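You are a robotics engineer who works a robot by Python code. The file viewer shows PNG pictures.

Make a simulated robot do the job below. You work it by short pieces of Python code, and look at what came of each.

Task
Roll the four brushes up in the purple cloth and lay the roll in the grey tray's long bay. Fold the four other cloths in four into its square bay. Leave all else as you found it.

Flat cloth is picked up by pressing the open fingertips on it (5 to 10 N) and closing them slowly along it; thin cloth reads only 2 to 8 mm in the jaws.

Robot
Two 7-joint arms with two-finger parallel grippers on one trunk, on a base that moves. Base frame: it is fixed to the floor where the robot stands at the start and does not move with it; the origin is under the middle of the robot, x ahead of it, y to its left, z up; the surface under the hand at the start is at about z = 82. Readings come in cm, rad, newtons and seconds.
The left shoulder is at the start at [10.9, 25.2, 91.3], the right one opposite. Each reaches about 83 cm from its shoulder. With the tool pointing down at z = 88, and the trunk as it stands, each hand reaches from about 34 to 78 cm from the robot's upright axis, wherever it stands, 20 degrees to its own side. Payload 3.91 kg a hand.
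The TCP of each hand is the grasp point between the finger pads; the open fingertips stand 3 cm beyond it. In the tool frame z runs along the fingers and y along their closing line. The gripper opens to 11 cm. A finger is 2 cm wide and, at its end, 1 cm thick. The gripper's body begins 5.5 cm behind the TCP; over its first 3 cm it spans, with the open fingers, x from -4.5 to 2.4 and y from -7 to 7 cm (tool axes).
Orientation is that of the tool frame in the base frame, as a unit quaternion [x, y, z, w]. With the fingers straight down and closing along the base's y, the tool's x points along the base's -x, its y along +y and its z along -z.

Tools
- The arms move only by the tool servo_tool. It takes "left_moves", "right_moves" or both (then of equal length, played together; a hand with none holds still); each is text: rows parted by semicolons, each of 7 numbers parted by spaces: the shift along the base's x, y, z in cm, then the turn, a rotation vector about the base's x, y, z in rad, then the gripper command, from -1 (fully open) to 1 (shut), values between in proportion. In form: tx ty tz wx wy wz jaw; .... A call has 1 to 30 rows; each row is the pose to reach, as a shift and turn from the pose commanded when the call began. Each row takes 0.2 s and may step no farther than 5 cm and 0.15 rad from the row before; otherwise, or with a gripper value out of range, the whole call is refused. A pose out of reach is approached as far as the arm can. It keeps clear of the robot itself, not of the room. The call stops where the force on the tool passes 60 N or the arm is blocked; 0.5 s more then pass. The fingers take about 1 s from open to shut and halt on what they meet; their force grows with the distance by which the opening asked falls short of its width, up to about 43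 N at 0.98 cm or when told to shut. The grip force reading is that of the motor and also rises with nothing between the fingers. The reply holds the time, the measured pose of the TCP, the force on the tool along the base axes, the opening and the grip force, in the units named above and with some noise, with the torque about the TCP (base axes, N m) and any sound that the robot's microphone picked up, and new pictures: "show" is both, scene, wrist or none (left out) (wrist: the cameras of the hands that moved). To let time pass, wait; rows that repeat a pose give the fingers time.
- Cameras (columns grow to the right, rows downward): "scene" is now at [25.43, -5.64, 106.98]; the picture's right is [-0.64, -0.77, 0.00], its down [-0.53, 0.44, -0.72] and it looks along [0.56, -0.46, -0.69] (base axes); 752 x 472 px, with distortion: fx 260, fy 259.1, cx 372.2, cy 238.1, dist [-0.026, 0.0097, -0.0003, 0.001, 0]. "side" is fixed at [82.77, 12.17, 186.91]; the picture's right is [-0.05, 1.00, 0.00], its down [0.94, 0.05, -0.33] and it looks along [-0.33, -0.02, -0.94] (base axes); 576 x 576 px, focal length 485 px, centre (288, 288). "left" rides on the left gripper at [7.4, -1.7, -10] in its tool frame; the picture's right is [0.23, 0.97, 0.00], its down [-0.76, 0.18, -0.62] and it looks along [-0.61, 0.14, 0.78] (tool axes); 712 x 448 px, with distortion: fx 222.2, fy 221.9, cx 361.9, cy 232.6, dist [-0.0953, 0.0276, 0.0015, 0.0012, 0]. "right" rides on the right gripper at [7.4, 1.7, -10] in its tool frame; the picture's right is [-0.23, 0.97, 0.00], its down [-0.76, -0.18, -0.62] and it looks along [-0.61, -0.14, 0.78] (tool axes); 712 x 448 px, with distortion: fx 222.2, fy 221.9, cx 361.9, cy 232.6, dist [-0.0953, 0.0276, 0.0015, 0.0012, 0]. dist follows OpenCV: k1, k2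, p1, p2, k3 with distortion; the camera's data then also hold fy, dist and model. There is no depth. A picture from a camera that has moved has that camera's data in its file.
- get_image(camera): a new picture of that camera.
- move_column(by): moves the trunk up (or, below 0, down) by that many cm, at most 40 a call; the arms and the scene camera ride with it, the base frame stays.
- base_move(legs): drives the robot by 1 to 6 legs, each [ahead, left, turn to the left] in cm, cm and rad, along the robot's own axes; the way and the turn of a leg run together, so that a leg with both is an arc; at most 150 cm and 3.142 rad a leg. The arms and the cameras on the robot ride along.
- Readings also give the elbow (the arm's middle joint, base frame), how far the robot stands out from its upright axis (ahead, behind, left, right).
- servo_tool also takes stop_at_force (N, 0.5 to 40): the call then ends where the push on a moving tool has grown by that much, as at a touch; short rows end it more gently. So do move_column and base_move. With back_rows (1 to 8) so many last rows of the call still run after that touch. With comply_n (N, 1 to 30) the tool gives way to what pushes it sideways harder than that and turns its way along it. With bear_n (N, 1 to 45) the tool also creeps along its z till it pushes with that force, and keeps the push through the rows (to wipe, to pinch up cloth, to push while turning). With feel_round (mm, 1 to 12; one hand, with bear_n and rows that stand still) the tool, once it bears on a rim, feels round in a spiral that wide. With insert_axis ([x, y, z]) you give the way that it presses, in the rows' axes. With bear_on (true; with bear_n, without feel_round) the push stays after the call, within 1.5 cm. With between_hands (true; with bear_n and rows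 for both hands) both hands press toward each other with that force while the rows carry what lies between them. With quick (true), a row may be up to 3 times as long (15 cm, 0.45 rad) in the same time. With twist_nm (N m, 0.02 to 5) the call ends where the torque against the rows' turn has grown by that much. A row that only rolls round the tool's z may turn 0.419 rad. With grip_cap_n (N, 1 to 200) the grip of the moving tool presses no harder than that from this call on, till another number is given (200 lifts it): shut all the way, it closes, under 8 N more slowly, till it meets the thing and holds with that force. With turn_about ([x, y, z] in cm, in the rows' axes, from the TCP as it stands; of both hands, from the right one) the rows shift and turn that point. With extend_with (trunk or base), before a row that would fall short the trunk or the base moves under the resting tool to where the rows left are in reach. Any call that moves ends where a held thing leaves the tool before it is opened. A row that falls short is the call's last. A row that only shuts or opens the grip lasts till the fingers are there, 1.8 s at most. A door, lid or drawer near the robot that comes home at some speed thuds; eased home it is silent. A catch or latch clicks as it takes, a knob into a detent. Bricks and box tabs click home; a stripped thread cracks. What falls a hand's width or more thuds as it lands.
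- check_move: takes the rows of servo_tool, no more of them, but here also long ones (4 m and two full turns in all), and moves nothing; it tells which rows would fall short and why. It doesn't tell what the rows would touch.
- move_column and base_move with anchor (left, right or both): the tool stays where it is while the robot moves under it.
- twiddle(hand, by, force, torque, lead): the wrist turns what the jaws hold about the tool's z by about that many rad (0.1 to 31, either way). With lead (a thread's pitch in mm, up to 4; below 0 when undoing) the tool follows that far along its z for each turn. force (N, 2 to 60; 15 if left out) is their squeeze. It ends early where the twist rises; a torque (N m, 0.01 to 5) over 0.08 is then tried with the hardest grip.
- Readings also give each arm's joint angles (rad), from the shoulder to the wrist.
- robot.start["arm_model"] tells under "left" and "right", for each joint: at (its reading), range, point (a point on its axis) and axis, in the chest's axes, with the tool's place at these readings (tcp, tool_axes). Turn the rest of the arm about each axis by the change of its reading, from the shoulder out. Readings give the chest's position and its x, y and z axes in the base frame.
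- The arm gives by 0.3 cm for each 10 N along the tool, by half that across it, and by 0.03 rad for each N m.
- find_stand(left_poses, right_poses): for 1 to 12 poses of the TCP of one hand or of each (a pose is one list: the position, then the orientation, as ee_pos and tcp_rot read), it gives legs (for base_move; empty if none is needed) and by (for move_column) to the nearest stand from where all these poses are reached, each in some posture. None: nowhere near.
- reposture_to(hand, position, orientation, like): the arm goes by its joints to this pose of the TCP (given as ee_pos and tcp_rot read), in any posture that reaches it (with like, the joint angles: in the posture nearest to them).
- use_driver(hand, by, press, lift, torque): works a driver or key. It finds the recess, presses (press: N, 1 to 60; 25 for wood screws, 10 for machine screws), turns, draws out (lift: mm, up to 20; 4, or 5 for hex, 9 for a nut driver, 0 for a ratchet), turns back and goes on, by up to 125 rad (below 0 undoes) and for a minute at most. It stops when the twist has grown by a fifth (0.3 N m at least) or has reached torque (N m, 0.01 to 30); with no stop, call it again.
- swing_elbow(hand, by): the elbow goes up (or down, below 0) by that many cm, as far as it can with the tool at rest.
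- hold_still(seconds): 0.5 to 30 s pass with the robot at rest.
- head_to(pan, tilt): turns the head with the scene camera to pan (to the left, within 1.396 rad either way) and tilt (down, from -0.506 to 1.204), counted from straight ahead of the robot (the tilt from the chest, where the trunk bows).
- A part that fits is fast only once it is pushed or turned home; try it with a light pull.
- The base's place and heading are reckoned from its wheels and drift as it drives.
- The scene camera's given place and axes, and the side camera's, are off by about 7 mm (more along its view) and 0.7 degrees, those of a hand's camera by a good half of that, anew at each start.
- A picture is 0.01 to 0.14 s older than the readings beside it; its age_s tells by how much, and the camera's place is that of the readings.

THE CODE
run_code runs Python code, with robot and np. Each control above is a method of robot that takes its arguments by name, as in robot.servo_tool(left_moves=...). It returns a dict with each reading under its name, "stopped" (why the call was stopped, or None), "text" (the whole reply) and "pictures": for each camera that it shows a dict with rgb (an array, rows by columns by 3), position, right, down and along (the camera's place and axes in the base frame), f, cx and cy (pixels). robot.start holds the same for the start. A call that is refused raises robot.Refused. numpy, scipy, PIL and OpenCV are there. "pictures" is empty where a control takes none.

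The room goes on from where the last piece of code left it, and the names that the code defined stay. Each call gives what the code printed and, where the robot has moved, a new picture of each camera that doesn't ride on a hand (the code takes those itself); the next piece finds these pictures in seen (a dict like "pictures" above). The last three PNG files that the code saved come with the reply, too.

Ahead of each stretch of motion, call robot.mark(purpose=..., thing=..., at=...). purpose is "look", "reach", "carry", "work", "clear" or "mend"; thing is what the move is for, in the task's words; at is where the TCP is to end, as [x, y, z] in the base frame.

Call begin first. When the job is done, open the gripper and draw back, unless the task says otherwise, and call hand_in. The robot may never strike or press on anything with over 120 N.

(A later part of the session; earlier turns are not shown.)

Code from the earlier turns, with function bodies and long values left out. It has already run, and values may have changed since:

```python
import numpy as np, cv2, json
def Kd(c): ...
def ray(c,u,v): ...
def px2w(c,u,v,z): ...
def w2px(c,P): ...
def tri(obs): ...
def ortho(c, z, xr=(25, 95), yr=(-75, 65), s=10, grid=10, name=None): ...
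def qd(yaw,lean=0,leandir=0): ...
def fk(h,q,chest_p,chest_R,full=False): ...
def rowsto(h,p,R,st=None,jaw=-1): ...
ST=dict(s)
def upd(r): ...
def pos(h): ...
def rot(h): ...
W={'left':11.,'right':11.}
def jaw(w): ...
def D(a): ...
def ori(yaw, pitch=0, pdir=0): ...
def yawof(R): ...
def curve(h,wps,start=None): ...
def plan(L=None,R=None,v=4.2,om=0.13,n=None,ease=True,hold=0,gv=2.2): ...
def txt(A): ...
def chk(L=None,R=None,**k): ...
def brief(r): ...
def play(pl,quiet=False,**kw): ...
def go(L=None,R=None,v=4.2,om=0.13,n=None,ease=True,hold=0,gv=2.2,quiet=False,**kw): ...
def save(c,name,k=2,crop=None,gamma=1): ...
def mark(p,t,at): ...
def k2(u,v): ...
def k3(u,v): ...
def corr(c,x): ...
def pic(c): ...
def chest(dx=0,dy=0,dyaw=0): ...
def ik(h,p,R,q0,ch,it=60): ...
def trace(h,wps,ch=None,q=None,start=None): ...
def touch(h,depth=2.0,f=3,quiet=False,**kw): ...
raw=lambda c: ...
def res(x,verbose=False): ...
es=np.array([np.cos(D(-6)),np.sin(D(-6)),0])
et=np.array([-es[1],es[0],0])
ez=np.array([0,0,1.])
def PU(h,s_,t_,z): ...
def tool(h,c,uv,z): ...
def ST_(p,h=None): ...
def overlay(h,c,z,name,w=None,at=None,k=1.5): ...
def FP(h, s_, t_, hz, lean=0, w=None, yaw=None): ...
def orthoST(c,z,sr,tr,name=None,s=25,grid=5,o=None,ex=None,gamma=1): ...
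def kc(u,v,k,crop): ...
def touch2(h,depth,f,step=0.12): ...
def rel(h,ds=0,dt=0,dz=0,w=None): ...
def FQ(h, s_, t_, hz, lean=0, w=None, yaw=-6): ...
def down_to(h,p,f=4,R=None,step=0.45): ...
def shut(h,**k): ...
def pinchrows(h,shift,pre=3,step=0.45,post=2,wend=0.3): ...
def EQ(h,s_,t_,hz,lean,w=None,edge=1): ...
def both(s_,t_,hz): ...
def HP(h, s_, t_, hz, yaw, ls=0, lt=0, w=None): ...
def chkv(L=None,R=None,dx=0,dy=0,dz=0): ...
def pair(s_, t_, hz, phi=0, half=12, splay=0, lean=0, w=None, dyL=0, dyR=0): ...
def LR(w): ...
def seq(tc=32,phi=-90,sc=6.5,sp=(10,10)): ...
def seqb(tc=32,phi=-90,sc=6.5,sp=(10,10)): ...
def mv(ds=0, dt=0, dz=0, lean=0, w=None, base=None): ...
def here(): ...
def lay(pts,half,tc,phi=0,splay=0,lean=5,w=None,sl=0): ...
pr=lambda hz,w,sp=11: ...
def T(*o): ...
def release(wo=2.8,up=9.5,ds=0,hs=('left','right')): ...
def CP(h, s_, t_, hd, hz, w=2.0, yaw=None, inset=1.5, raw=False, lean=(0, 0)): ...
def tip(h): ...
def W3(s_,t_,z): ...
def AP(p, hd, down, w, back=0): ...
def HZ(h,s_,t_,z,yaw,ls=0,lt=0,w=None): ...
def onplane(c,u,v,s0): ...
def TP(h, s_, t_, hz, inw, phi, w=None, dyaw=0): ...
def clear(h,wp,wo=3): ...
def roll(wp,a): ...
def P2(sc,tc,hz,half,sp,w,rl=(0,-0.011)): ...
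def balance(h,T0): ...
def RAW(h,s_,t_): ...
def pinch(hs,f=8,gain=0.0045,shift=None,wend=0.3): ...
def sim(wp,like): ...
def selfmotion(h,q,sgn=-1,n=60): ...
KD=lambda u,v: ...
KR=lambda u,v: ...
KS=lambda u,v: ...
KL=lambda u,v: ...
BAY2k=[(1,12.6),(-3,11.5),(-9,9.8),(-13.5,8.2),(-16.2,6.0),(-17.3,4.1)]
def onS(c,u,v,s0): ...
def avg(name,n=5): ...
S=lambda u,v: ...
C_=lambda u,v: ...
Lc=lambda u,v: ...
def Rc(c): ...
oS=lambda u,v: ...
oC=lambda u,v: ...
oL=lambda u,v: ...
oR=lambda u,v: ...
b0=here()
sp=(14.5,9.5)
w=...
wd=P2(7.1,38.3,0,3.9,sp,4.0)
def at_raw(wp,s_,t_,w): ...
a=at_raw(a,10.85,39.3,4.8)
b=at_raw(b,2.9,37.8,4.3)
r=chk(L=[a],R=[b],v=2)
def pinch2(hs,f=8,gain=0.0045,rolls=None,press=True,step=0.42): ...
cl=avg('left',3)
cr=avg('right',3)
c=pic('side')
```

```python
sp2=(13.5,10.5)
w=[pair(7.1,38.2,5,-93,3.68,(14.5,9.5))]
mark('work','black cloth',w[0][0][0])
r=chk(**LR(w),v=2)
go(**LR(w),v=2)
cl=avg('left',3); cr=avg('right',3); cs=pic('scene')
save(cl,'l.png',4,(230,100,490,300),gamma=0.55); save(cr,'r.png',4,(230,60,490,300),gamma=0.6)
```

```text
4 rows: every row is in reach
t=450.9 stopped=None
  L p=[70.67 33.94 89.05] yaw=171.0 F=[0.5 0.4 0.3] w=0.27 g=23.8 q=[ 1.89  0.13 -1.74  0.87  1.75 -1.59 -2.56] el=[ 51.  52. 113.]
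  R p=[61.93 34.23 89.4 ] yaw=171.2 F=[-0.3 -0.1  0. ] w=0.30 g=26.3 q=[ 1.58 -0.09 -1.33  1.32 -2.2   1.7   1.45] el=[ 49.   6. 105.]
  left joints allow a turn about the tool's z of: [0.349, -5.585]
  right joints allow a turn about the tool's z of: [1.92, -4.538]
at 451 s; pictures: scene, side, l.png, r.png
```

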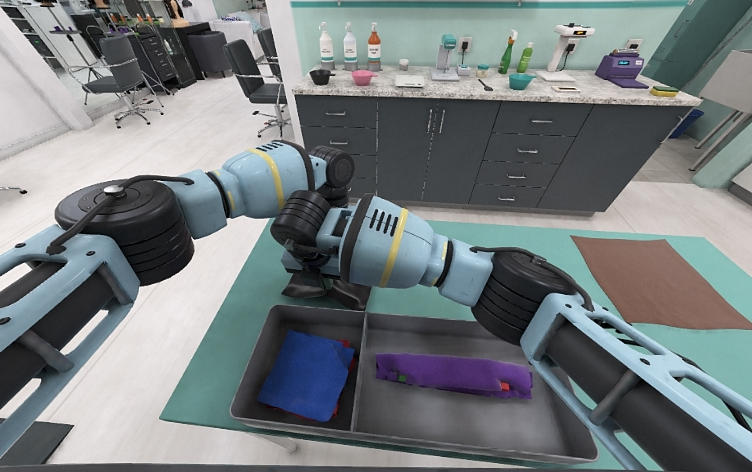

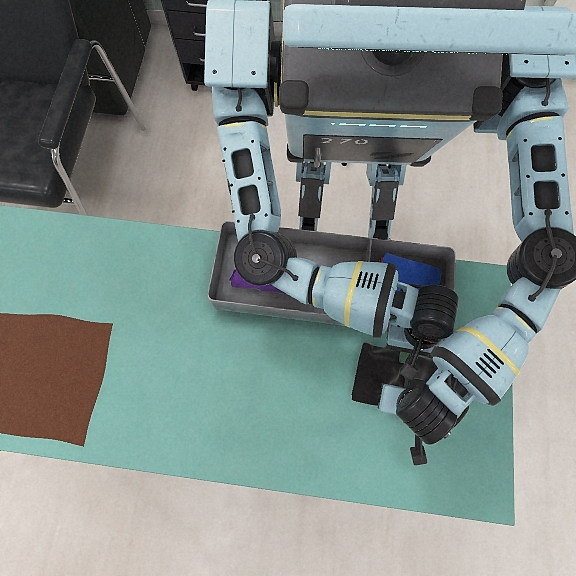

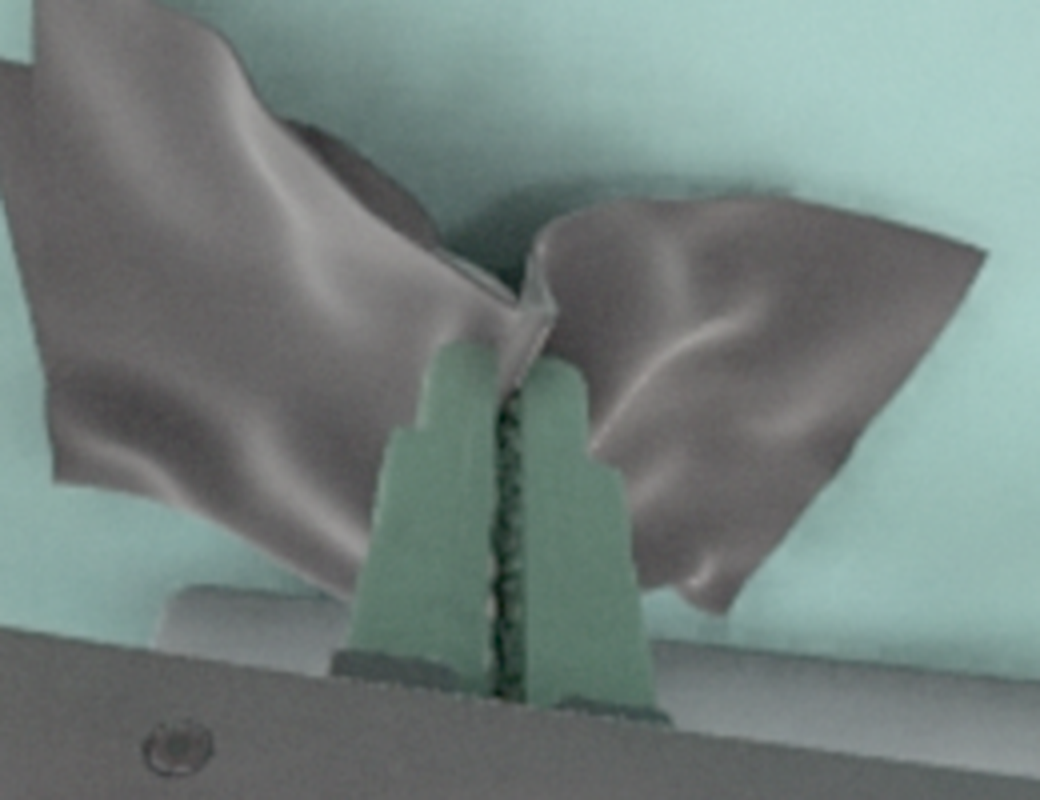

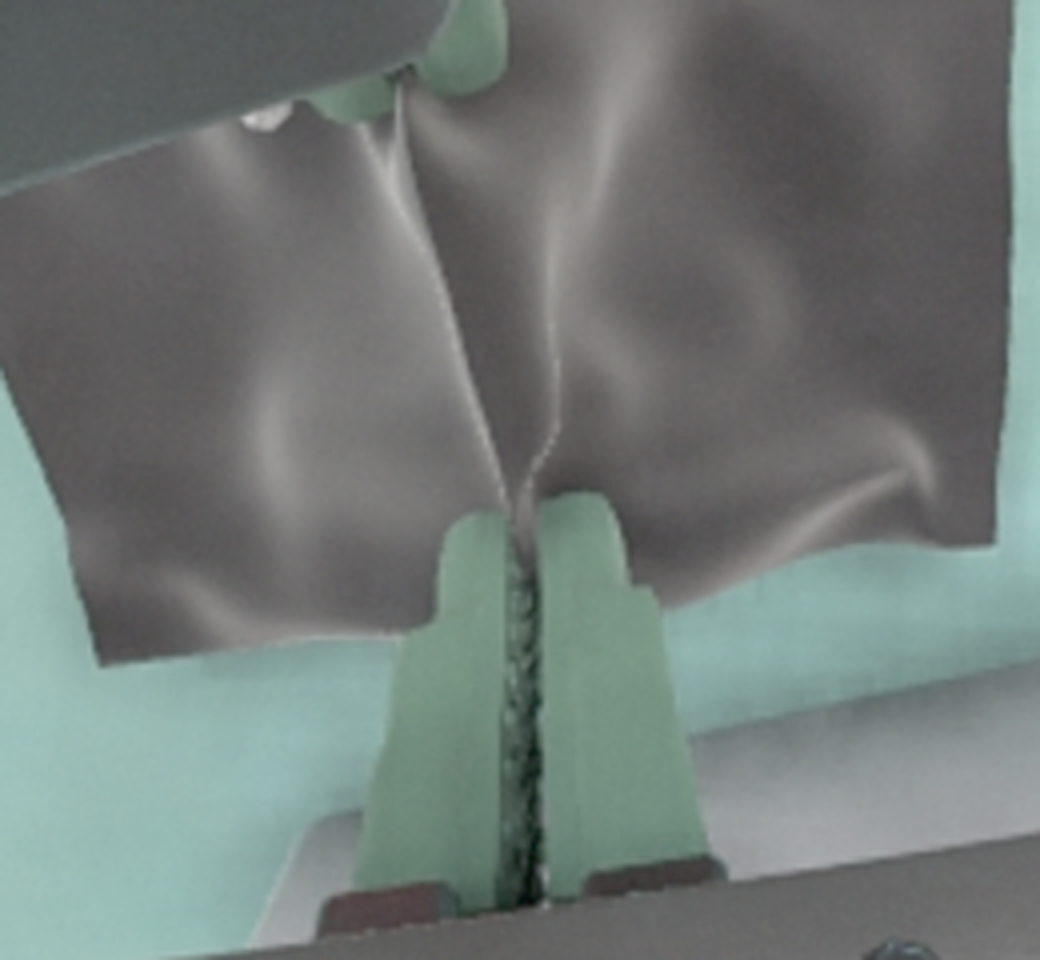

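```python
sp=(13.5,11.5)
w=[pair(7,38.2,10.3,-82,3.66,(14.3,10)),pair(5.8,38.2,13.4,-45,3.6,(14,11)),pair(3,38.2,13.2,0,3.5,sp,2)]
w2=[pair(s_,38.2,z,0,3.52,sp,2) for s_,z in BAY2k]
r=chk(**LR(w+w2),v=2.5)
if 'every row' in r['text']:
    mark('work','black cloth',w[-1][0][0])
    go(**LR(w),v=2.5,om=0.11)
    cl=avg('left',3); cr=avg('right',3); cs=avg('scene',3); c=pic('side')
    save(cl,'l.png',5,(270,90,440,260),gamma=0.55); save(cr,'r.png',4,(230,40,490,280),gamma=0.6)
    save(cs,'s.png',7,(270,230,410,330),gamma=0.45)
```

```text
25 rows: every row is in reach
t=454.8 stopped=None
  L p=[62.59 39.14 97.74] yaw=-96.5 F=[0.5 0.4 0.1] w=0.23 g=23.8 q=[ 2.1   0.69 -1.76  1.78  1.76 -1.23 -0.63] el=[ 45.  69. 120.]
  R p=[61.34 29.85 97.86] yaw=-95.9 F=[-0.5 -0.2  0. ] w=0.30 g=26.3 q=[ 1.74  0.16 -1.29  1.57 -1.83  1.6  -0.12] el=[ 51.  -2. 110.]
  left joints allow a turn about the tool's z of: [2.269, -3.665]
  right joints allow a turn about the tool's z of: [3.316, -2.793]
at 455 s; pictures: scene, side, l.png, r.png, s.png
```

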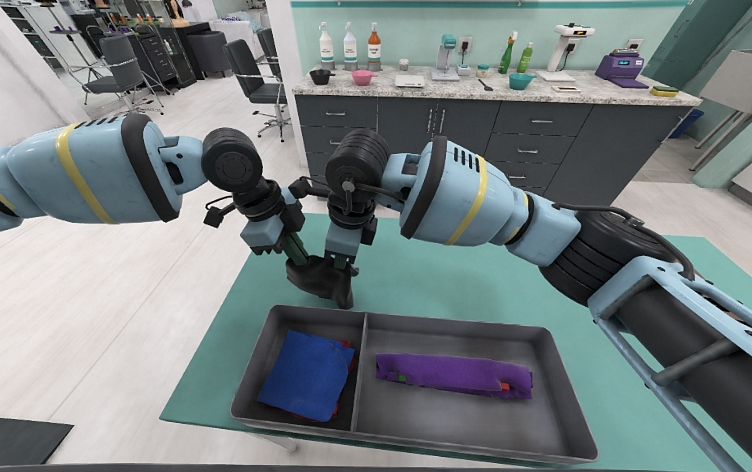

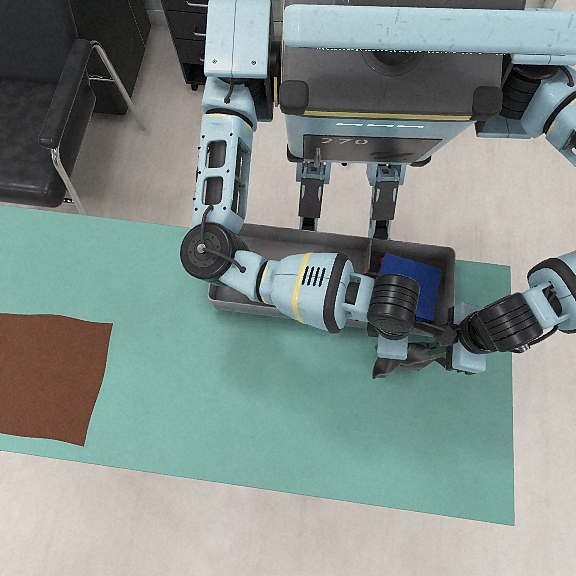

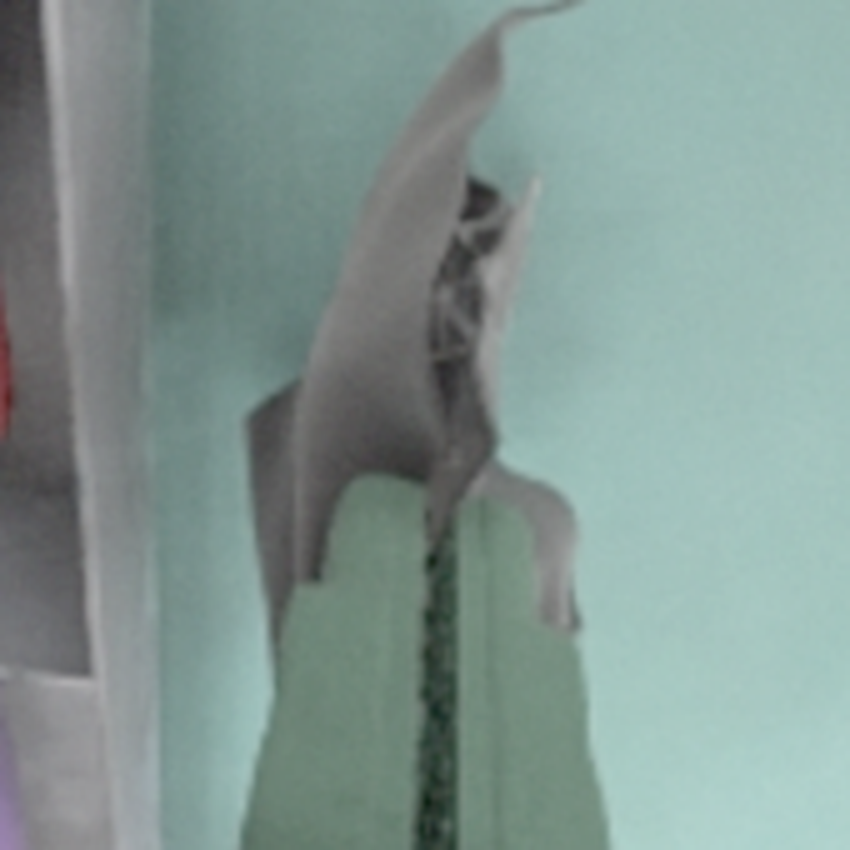

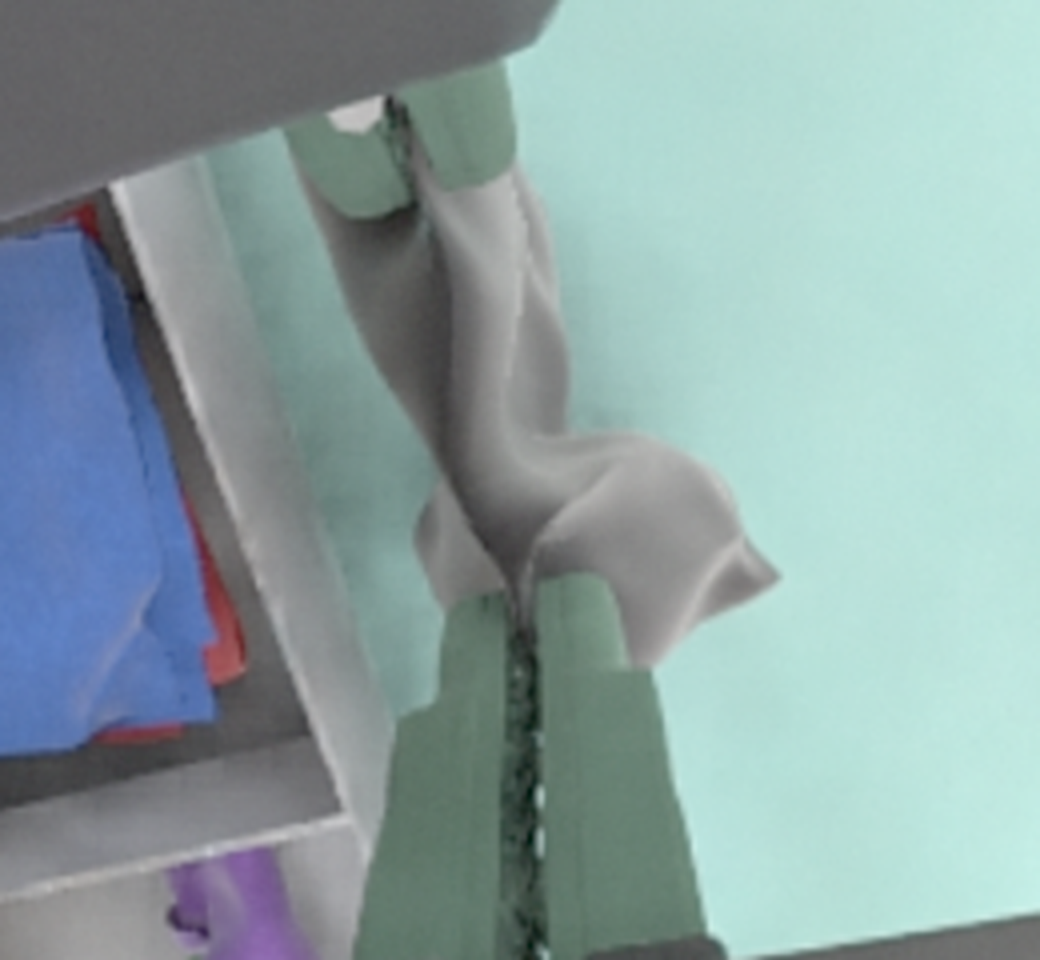

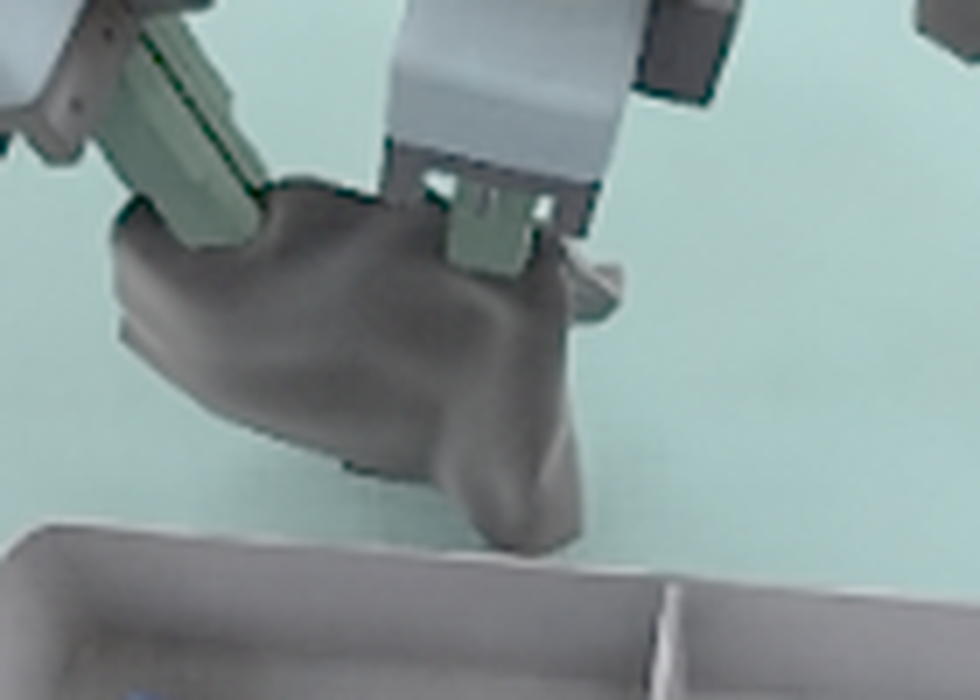

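```python
for ob in [[(cs,270+122/7,230+335/7),(cl,270+572/5,90+2/5)],[(cs,270+620/7,230+275/7),(cr,230+778/4,40+577/4)],[(cs,270+580/7,230+535/7),(cl,270+250/5,90+420/5)]]:
    p,e=tri(ob); print(ST_(p).round(1),e)
orthoST(c,85,(-10,15),(25,55),'a.png',s=28,gamma=0.55)
save(cl,'l.png',4,(250,40,490,260),gamma=0.55)
```

```text
[ 3.8 47.2 87.5] [0.18, 0.18]
[ 7.9 32.1 87.3] [0.25, 0.25]
[ 0.2 33.2 82.4] [0.99, 0.99]
at 455 s; pictures: a.png, l.png
```

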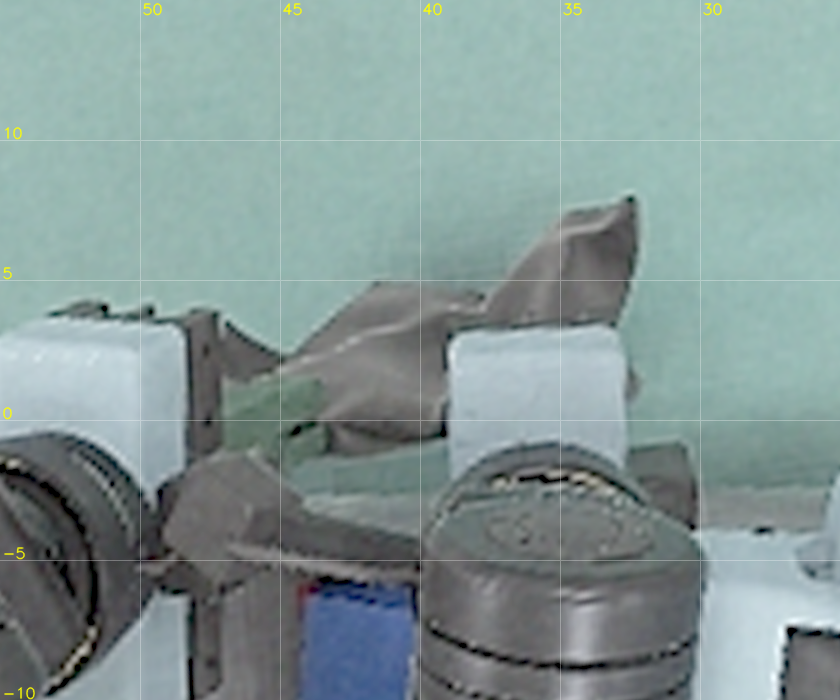

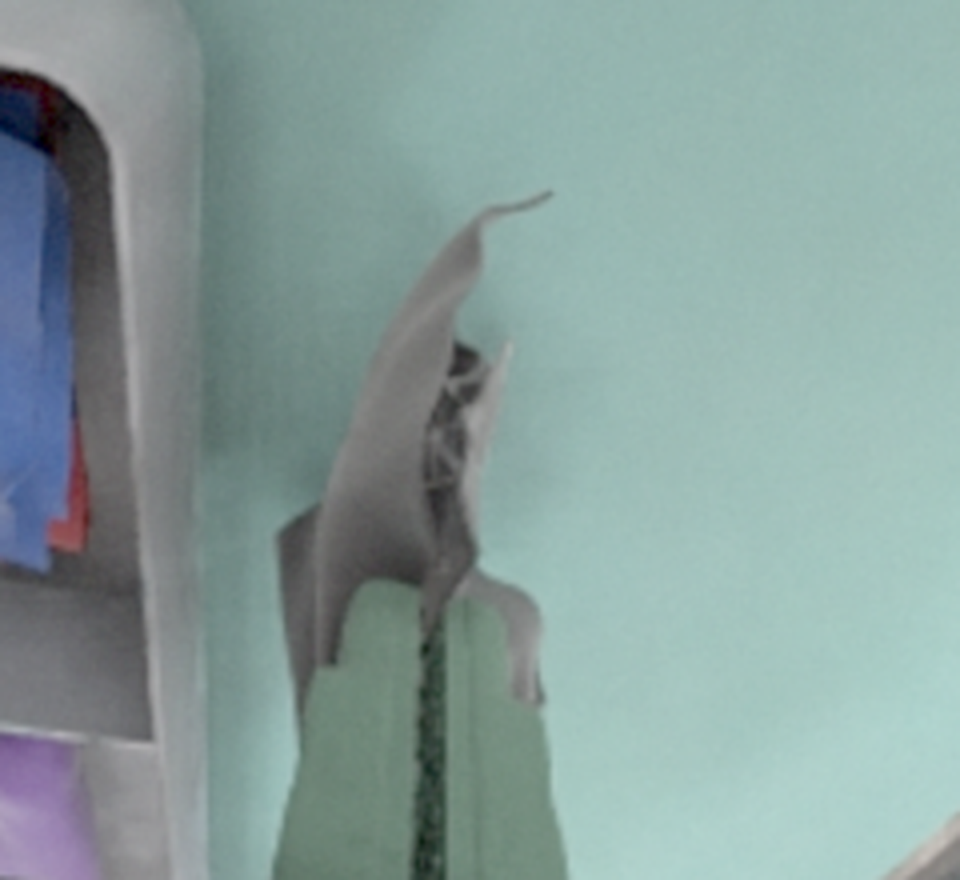

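```python
BAY2k=[(1,12.4),(-3,11.2),(-9,9.6),(-13.3,8.0),(-15.9,5.9),(-17.0,4.0)]
tcs=[37.2,36.8,36.8,36.9,37.2,37.3]
w2=[pair(s_,tc_,z,0,3.55,sp,2) for (s_,z),tc_ in zip(BAY2k,tcs)]
print([(float(clear('left',a)),float(clear('right',b))) for a,b in w2])
r=chk(**LR(w2),v=1.8)
if 'every row' in r['text'] and min(min(clear('left',a),clear('right',b)) for a,b in w2)>0.7:
    mark('carry','black cloth',w2[-1][0][0])
    go(**LR(w2),v=1.8)
    cl=avg('left',2); cr=avg('right',2); save(cl,'l.png',1.5,gamma=0.55); save(cr,'r.png',1.5,gamma=0.55)
    c=avg('side',3); orthoST(c,84,(-25,5),(22,52),'a.png',s=28,gamma=0.55)
```

```text
[(7.55, 7.76), (6.84, 6.95), (5.42, 5.48), (5.9, 4.15), (2.73, 2.81), (1.39, 1.4)]
15 rows: every row is in reach
t=458.6 stopped=None
  L p=[42.64 40.39 88.56] yaw=-96.3 F=[0.5 0.3 0.3] w=0.23 g=23.5 q=[ 1.97  0.9  -1.98  2.47  1.21 -1.09 -0.05] el=[ 41.  75. 116.]
  R p=[41.33 31.05 88.71] yaw=-95.5 F=[-0.5 -0.1  0.3] w=0.30 g=26.1 q=[ 1.52  0.15 -1.52  2.12 -2.1   1.62  0.43] el=[ 48.  -2. 102.]
  left joints allow a turn about the tool's z of: [3.142, -3.142]
  right joints allow a turn about the tool's z of: [2.793, -3.665]
at 459 s; pictures: scene, side, l.png, r.png, a.png
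```

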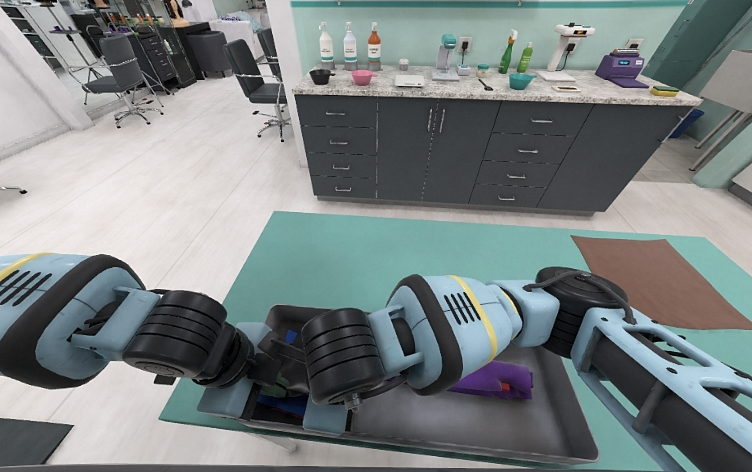

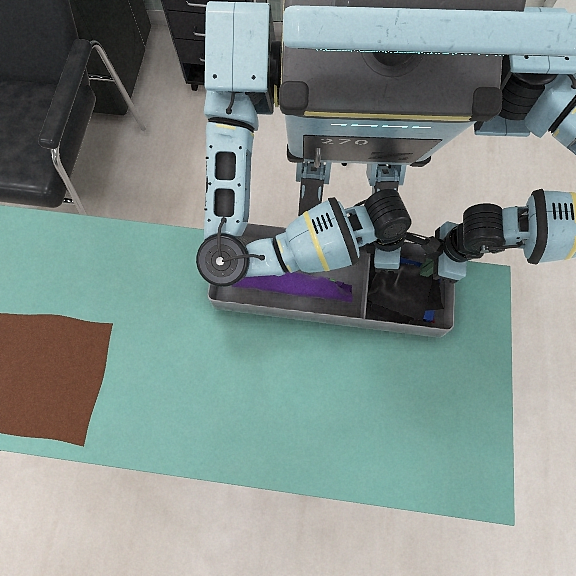

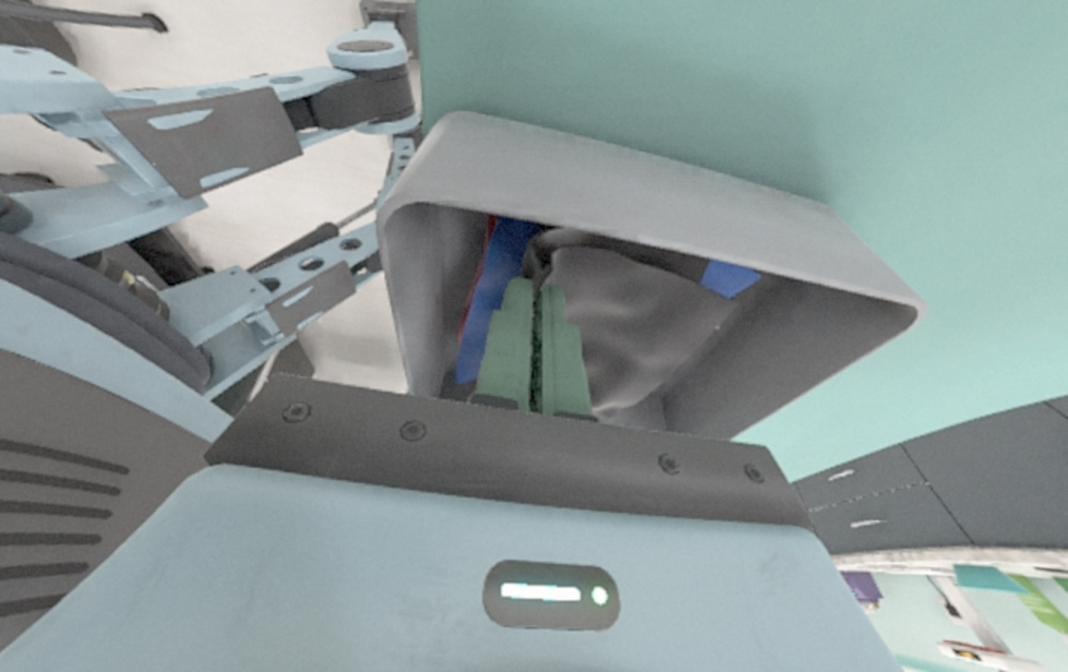

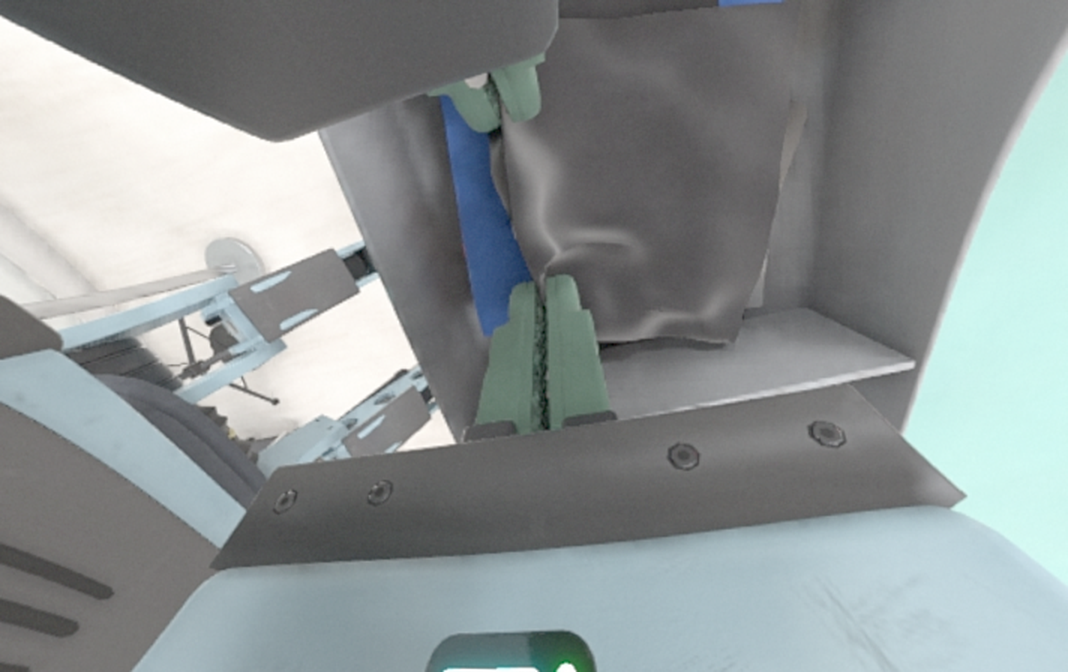

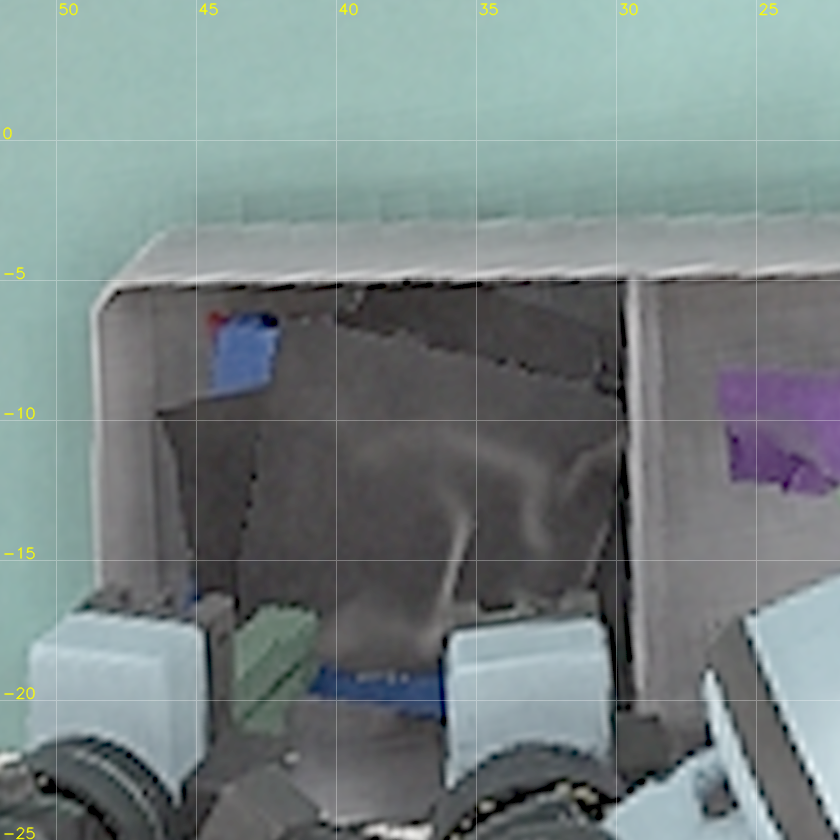

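```python
print(ST_(tri([(cs,270+580/7,230+535/7),(c,)+tuple(w2px(c,W3(1.3,32.4,85))[0])])[0]).round(1))
cl=avg('left',5); cr=avg('right',5)
orthoST(cr,84,(-23,-2),(27,48),'r.png',s=46,gamma=0.6)
save(cl,'l.png',5,(300,130,520,290),gamma=0.45)
save(cr,'a.png',4,(280,0,580,260),gamma=0.6)
```

```text
[ 0.8 32.7 83. ]
at 459 s; pictures: r.png, l.png, a.png
```

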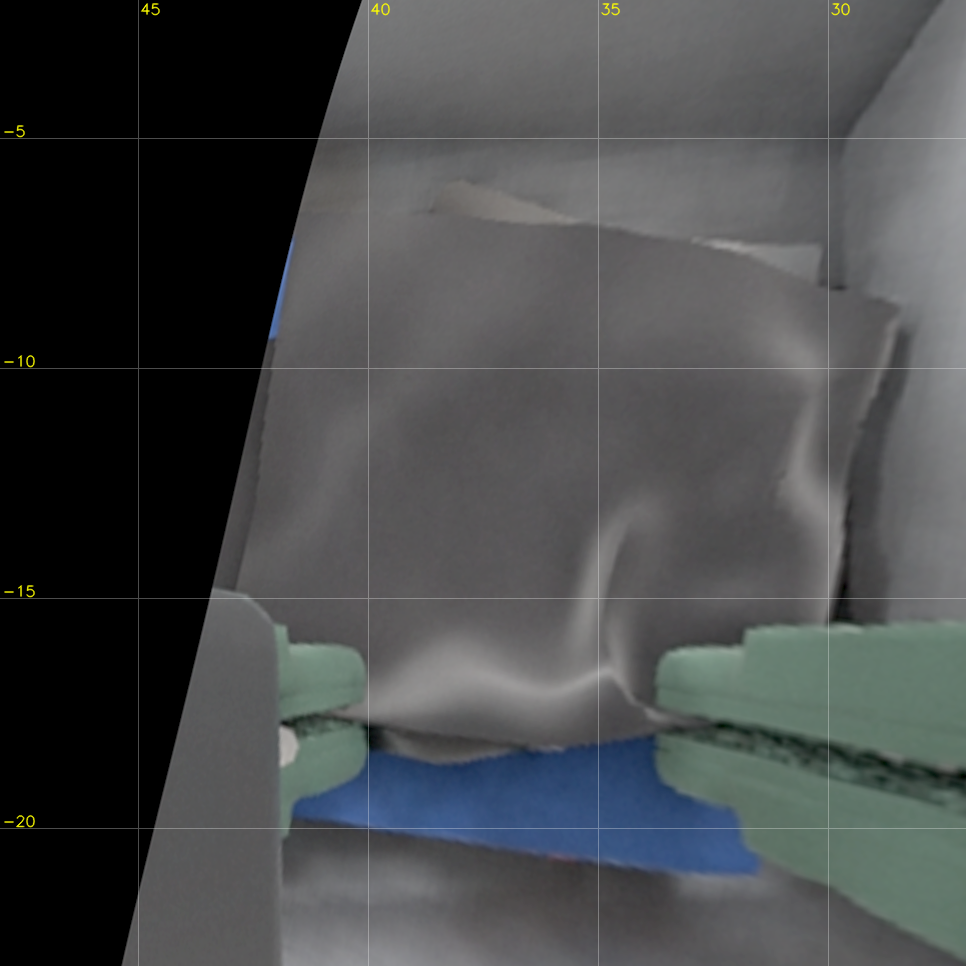

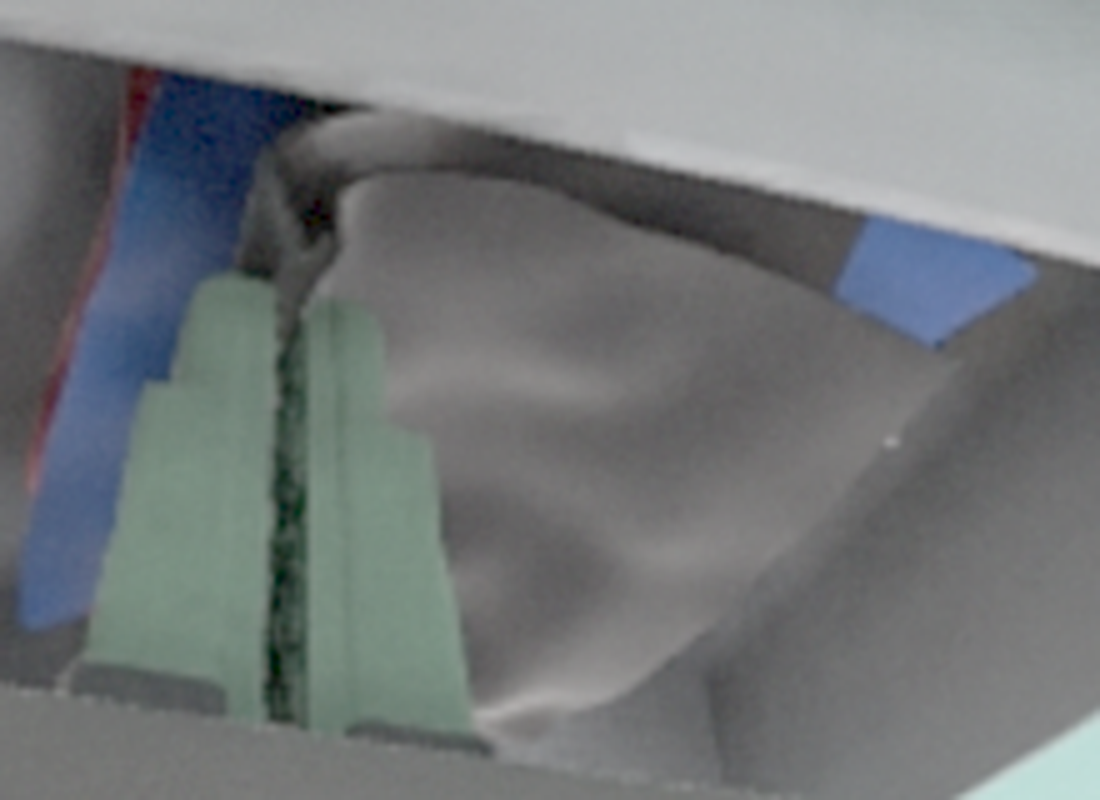

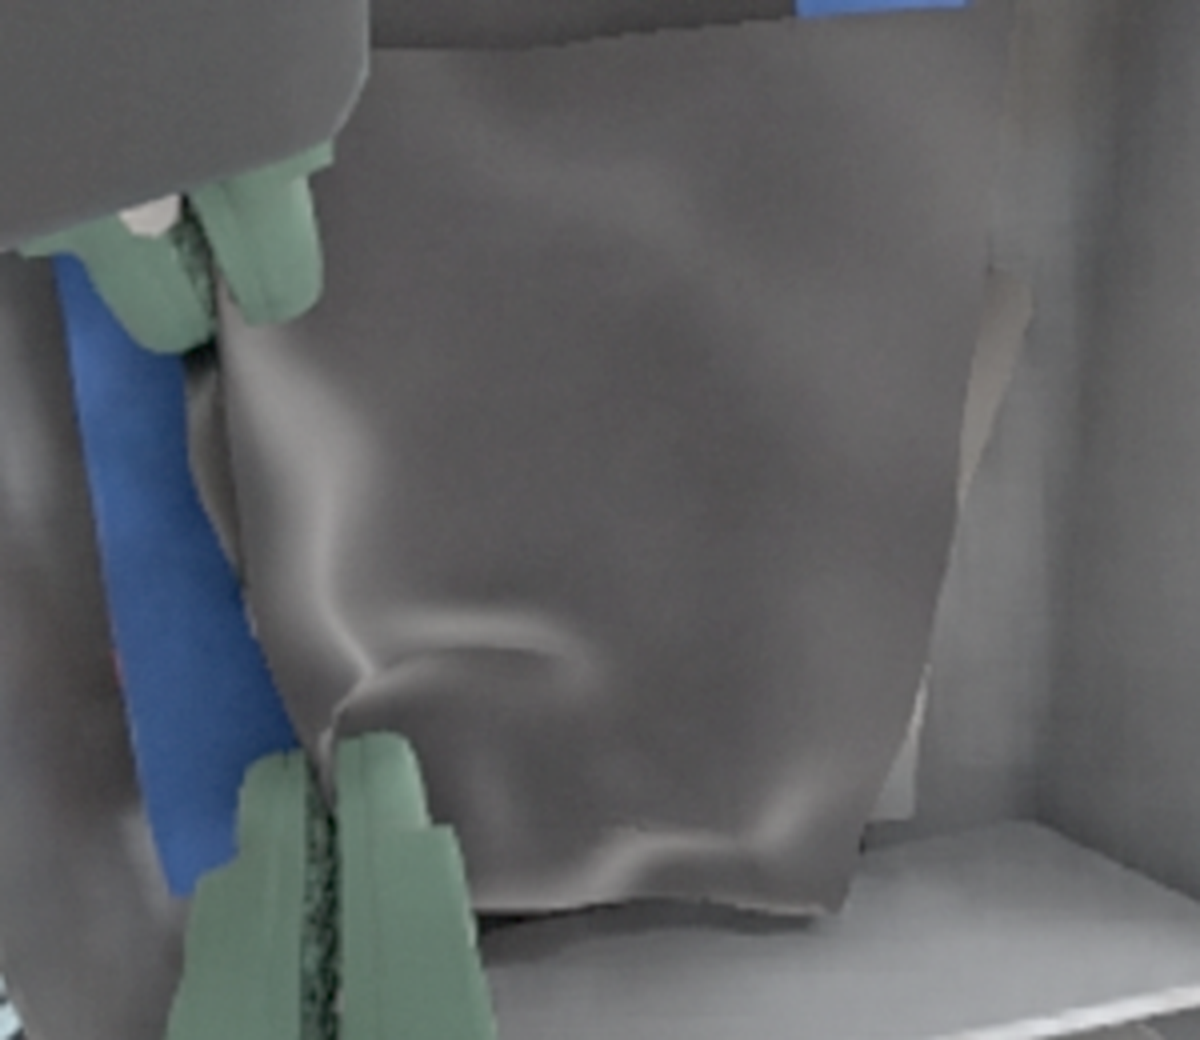

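```python
a,b=pair(-19.1,37.6,4.0,0,3.6,sp,-6)
print(clear('left',a,0.3),clear('right',b,0.3))
r=chk(L=[a],R=[b],v=1)
mark('carry','black cloth',a[0])
go(L=[a],R=[b],v=1.0,om=0.06)
cl=avg('left',3); cr=avg('right',3); c=avg('side',4)
orthoST(cr,84,(-23,-2),(27,48),'r.png',s=46,gamma=0.6)
save(cl,'l.png',5,(320,150,560,310),gamma=0.45)
orthoST(c,84,(-25,5),(22,52),'a.png',s=28,gamma=0.55)
```

```text
0.99 1.0
4 rows: every row is in reach
t=459.8 stopped=None
  L p=[40.97 40.91 88.51] yaw=-95.0 F=[0.6 0.3 0.5] w=0.23 g=24.0 q=[ 1.97  0.9  -1.97  2.44  1.38 -1.1  -0.13] el=[ 41.  75. 116.]
  R p=[39.78 31.49 88.75] yaw=-97.4 F=[-0.2  0.4  0.3] w=0.30 g=26.2 q=[ 1.48  0.14 -1.48  2.09 -1.99  1.59  0.42] el=[ 48.  -2. 101.]
  left joints allow a turn about the tool's z of: [2.967, -3.142]
  right joints allow a turn about the tool's z of: [2.793, -3.491]
at 460 s; pictures: scene, side, r.png, l.png, a.png
```

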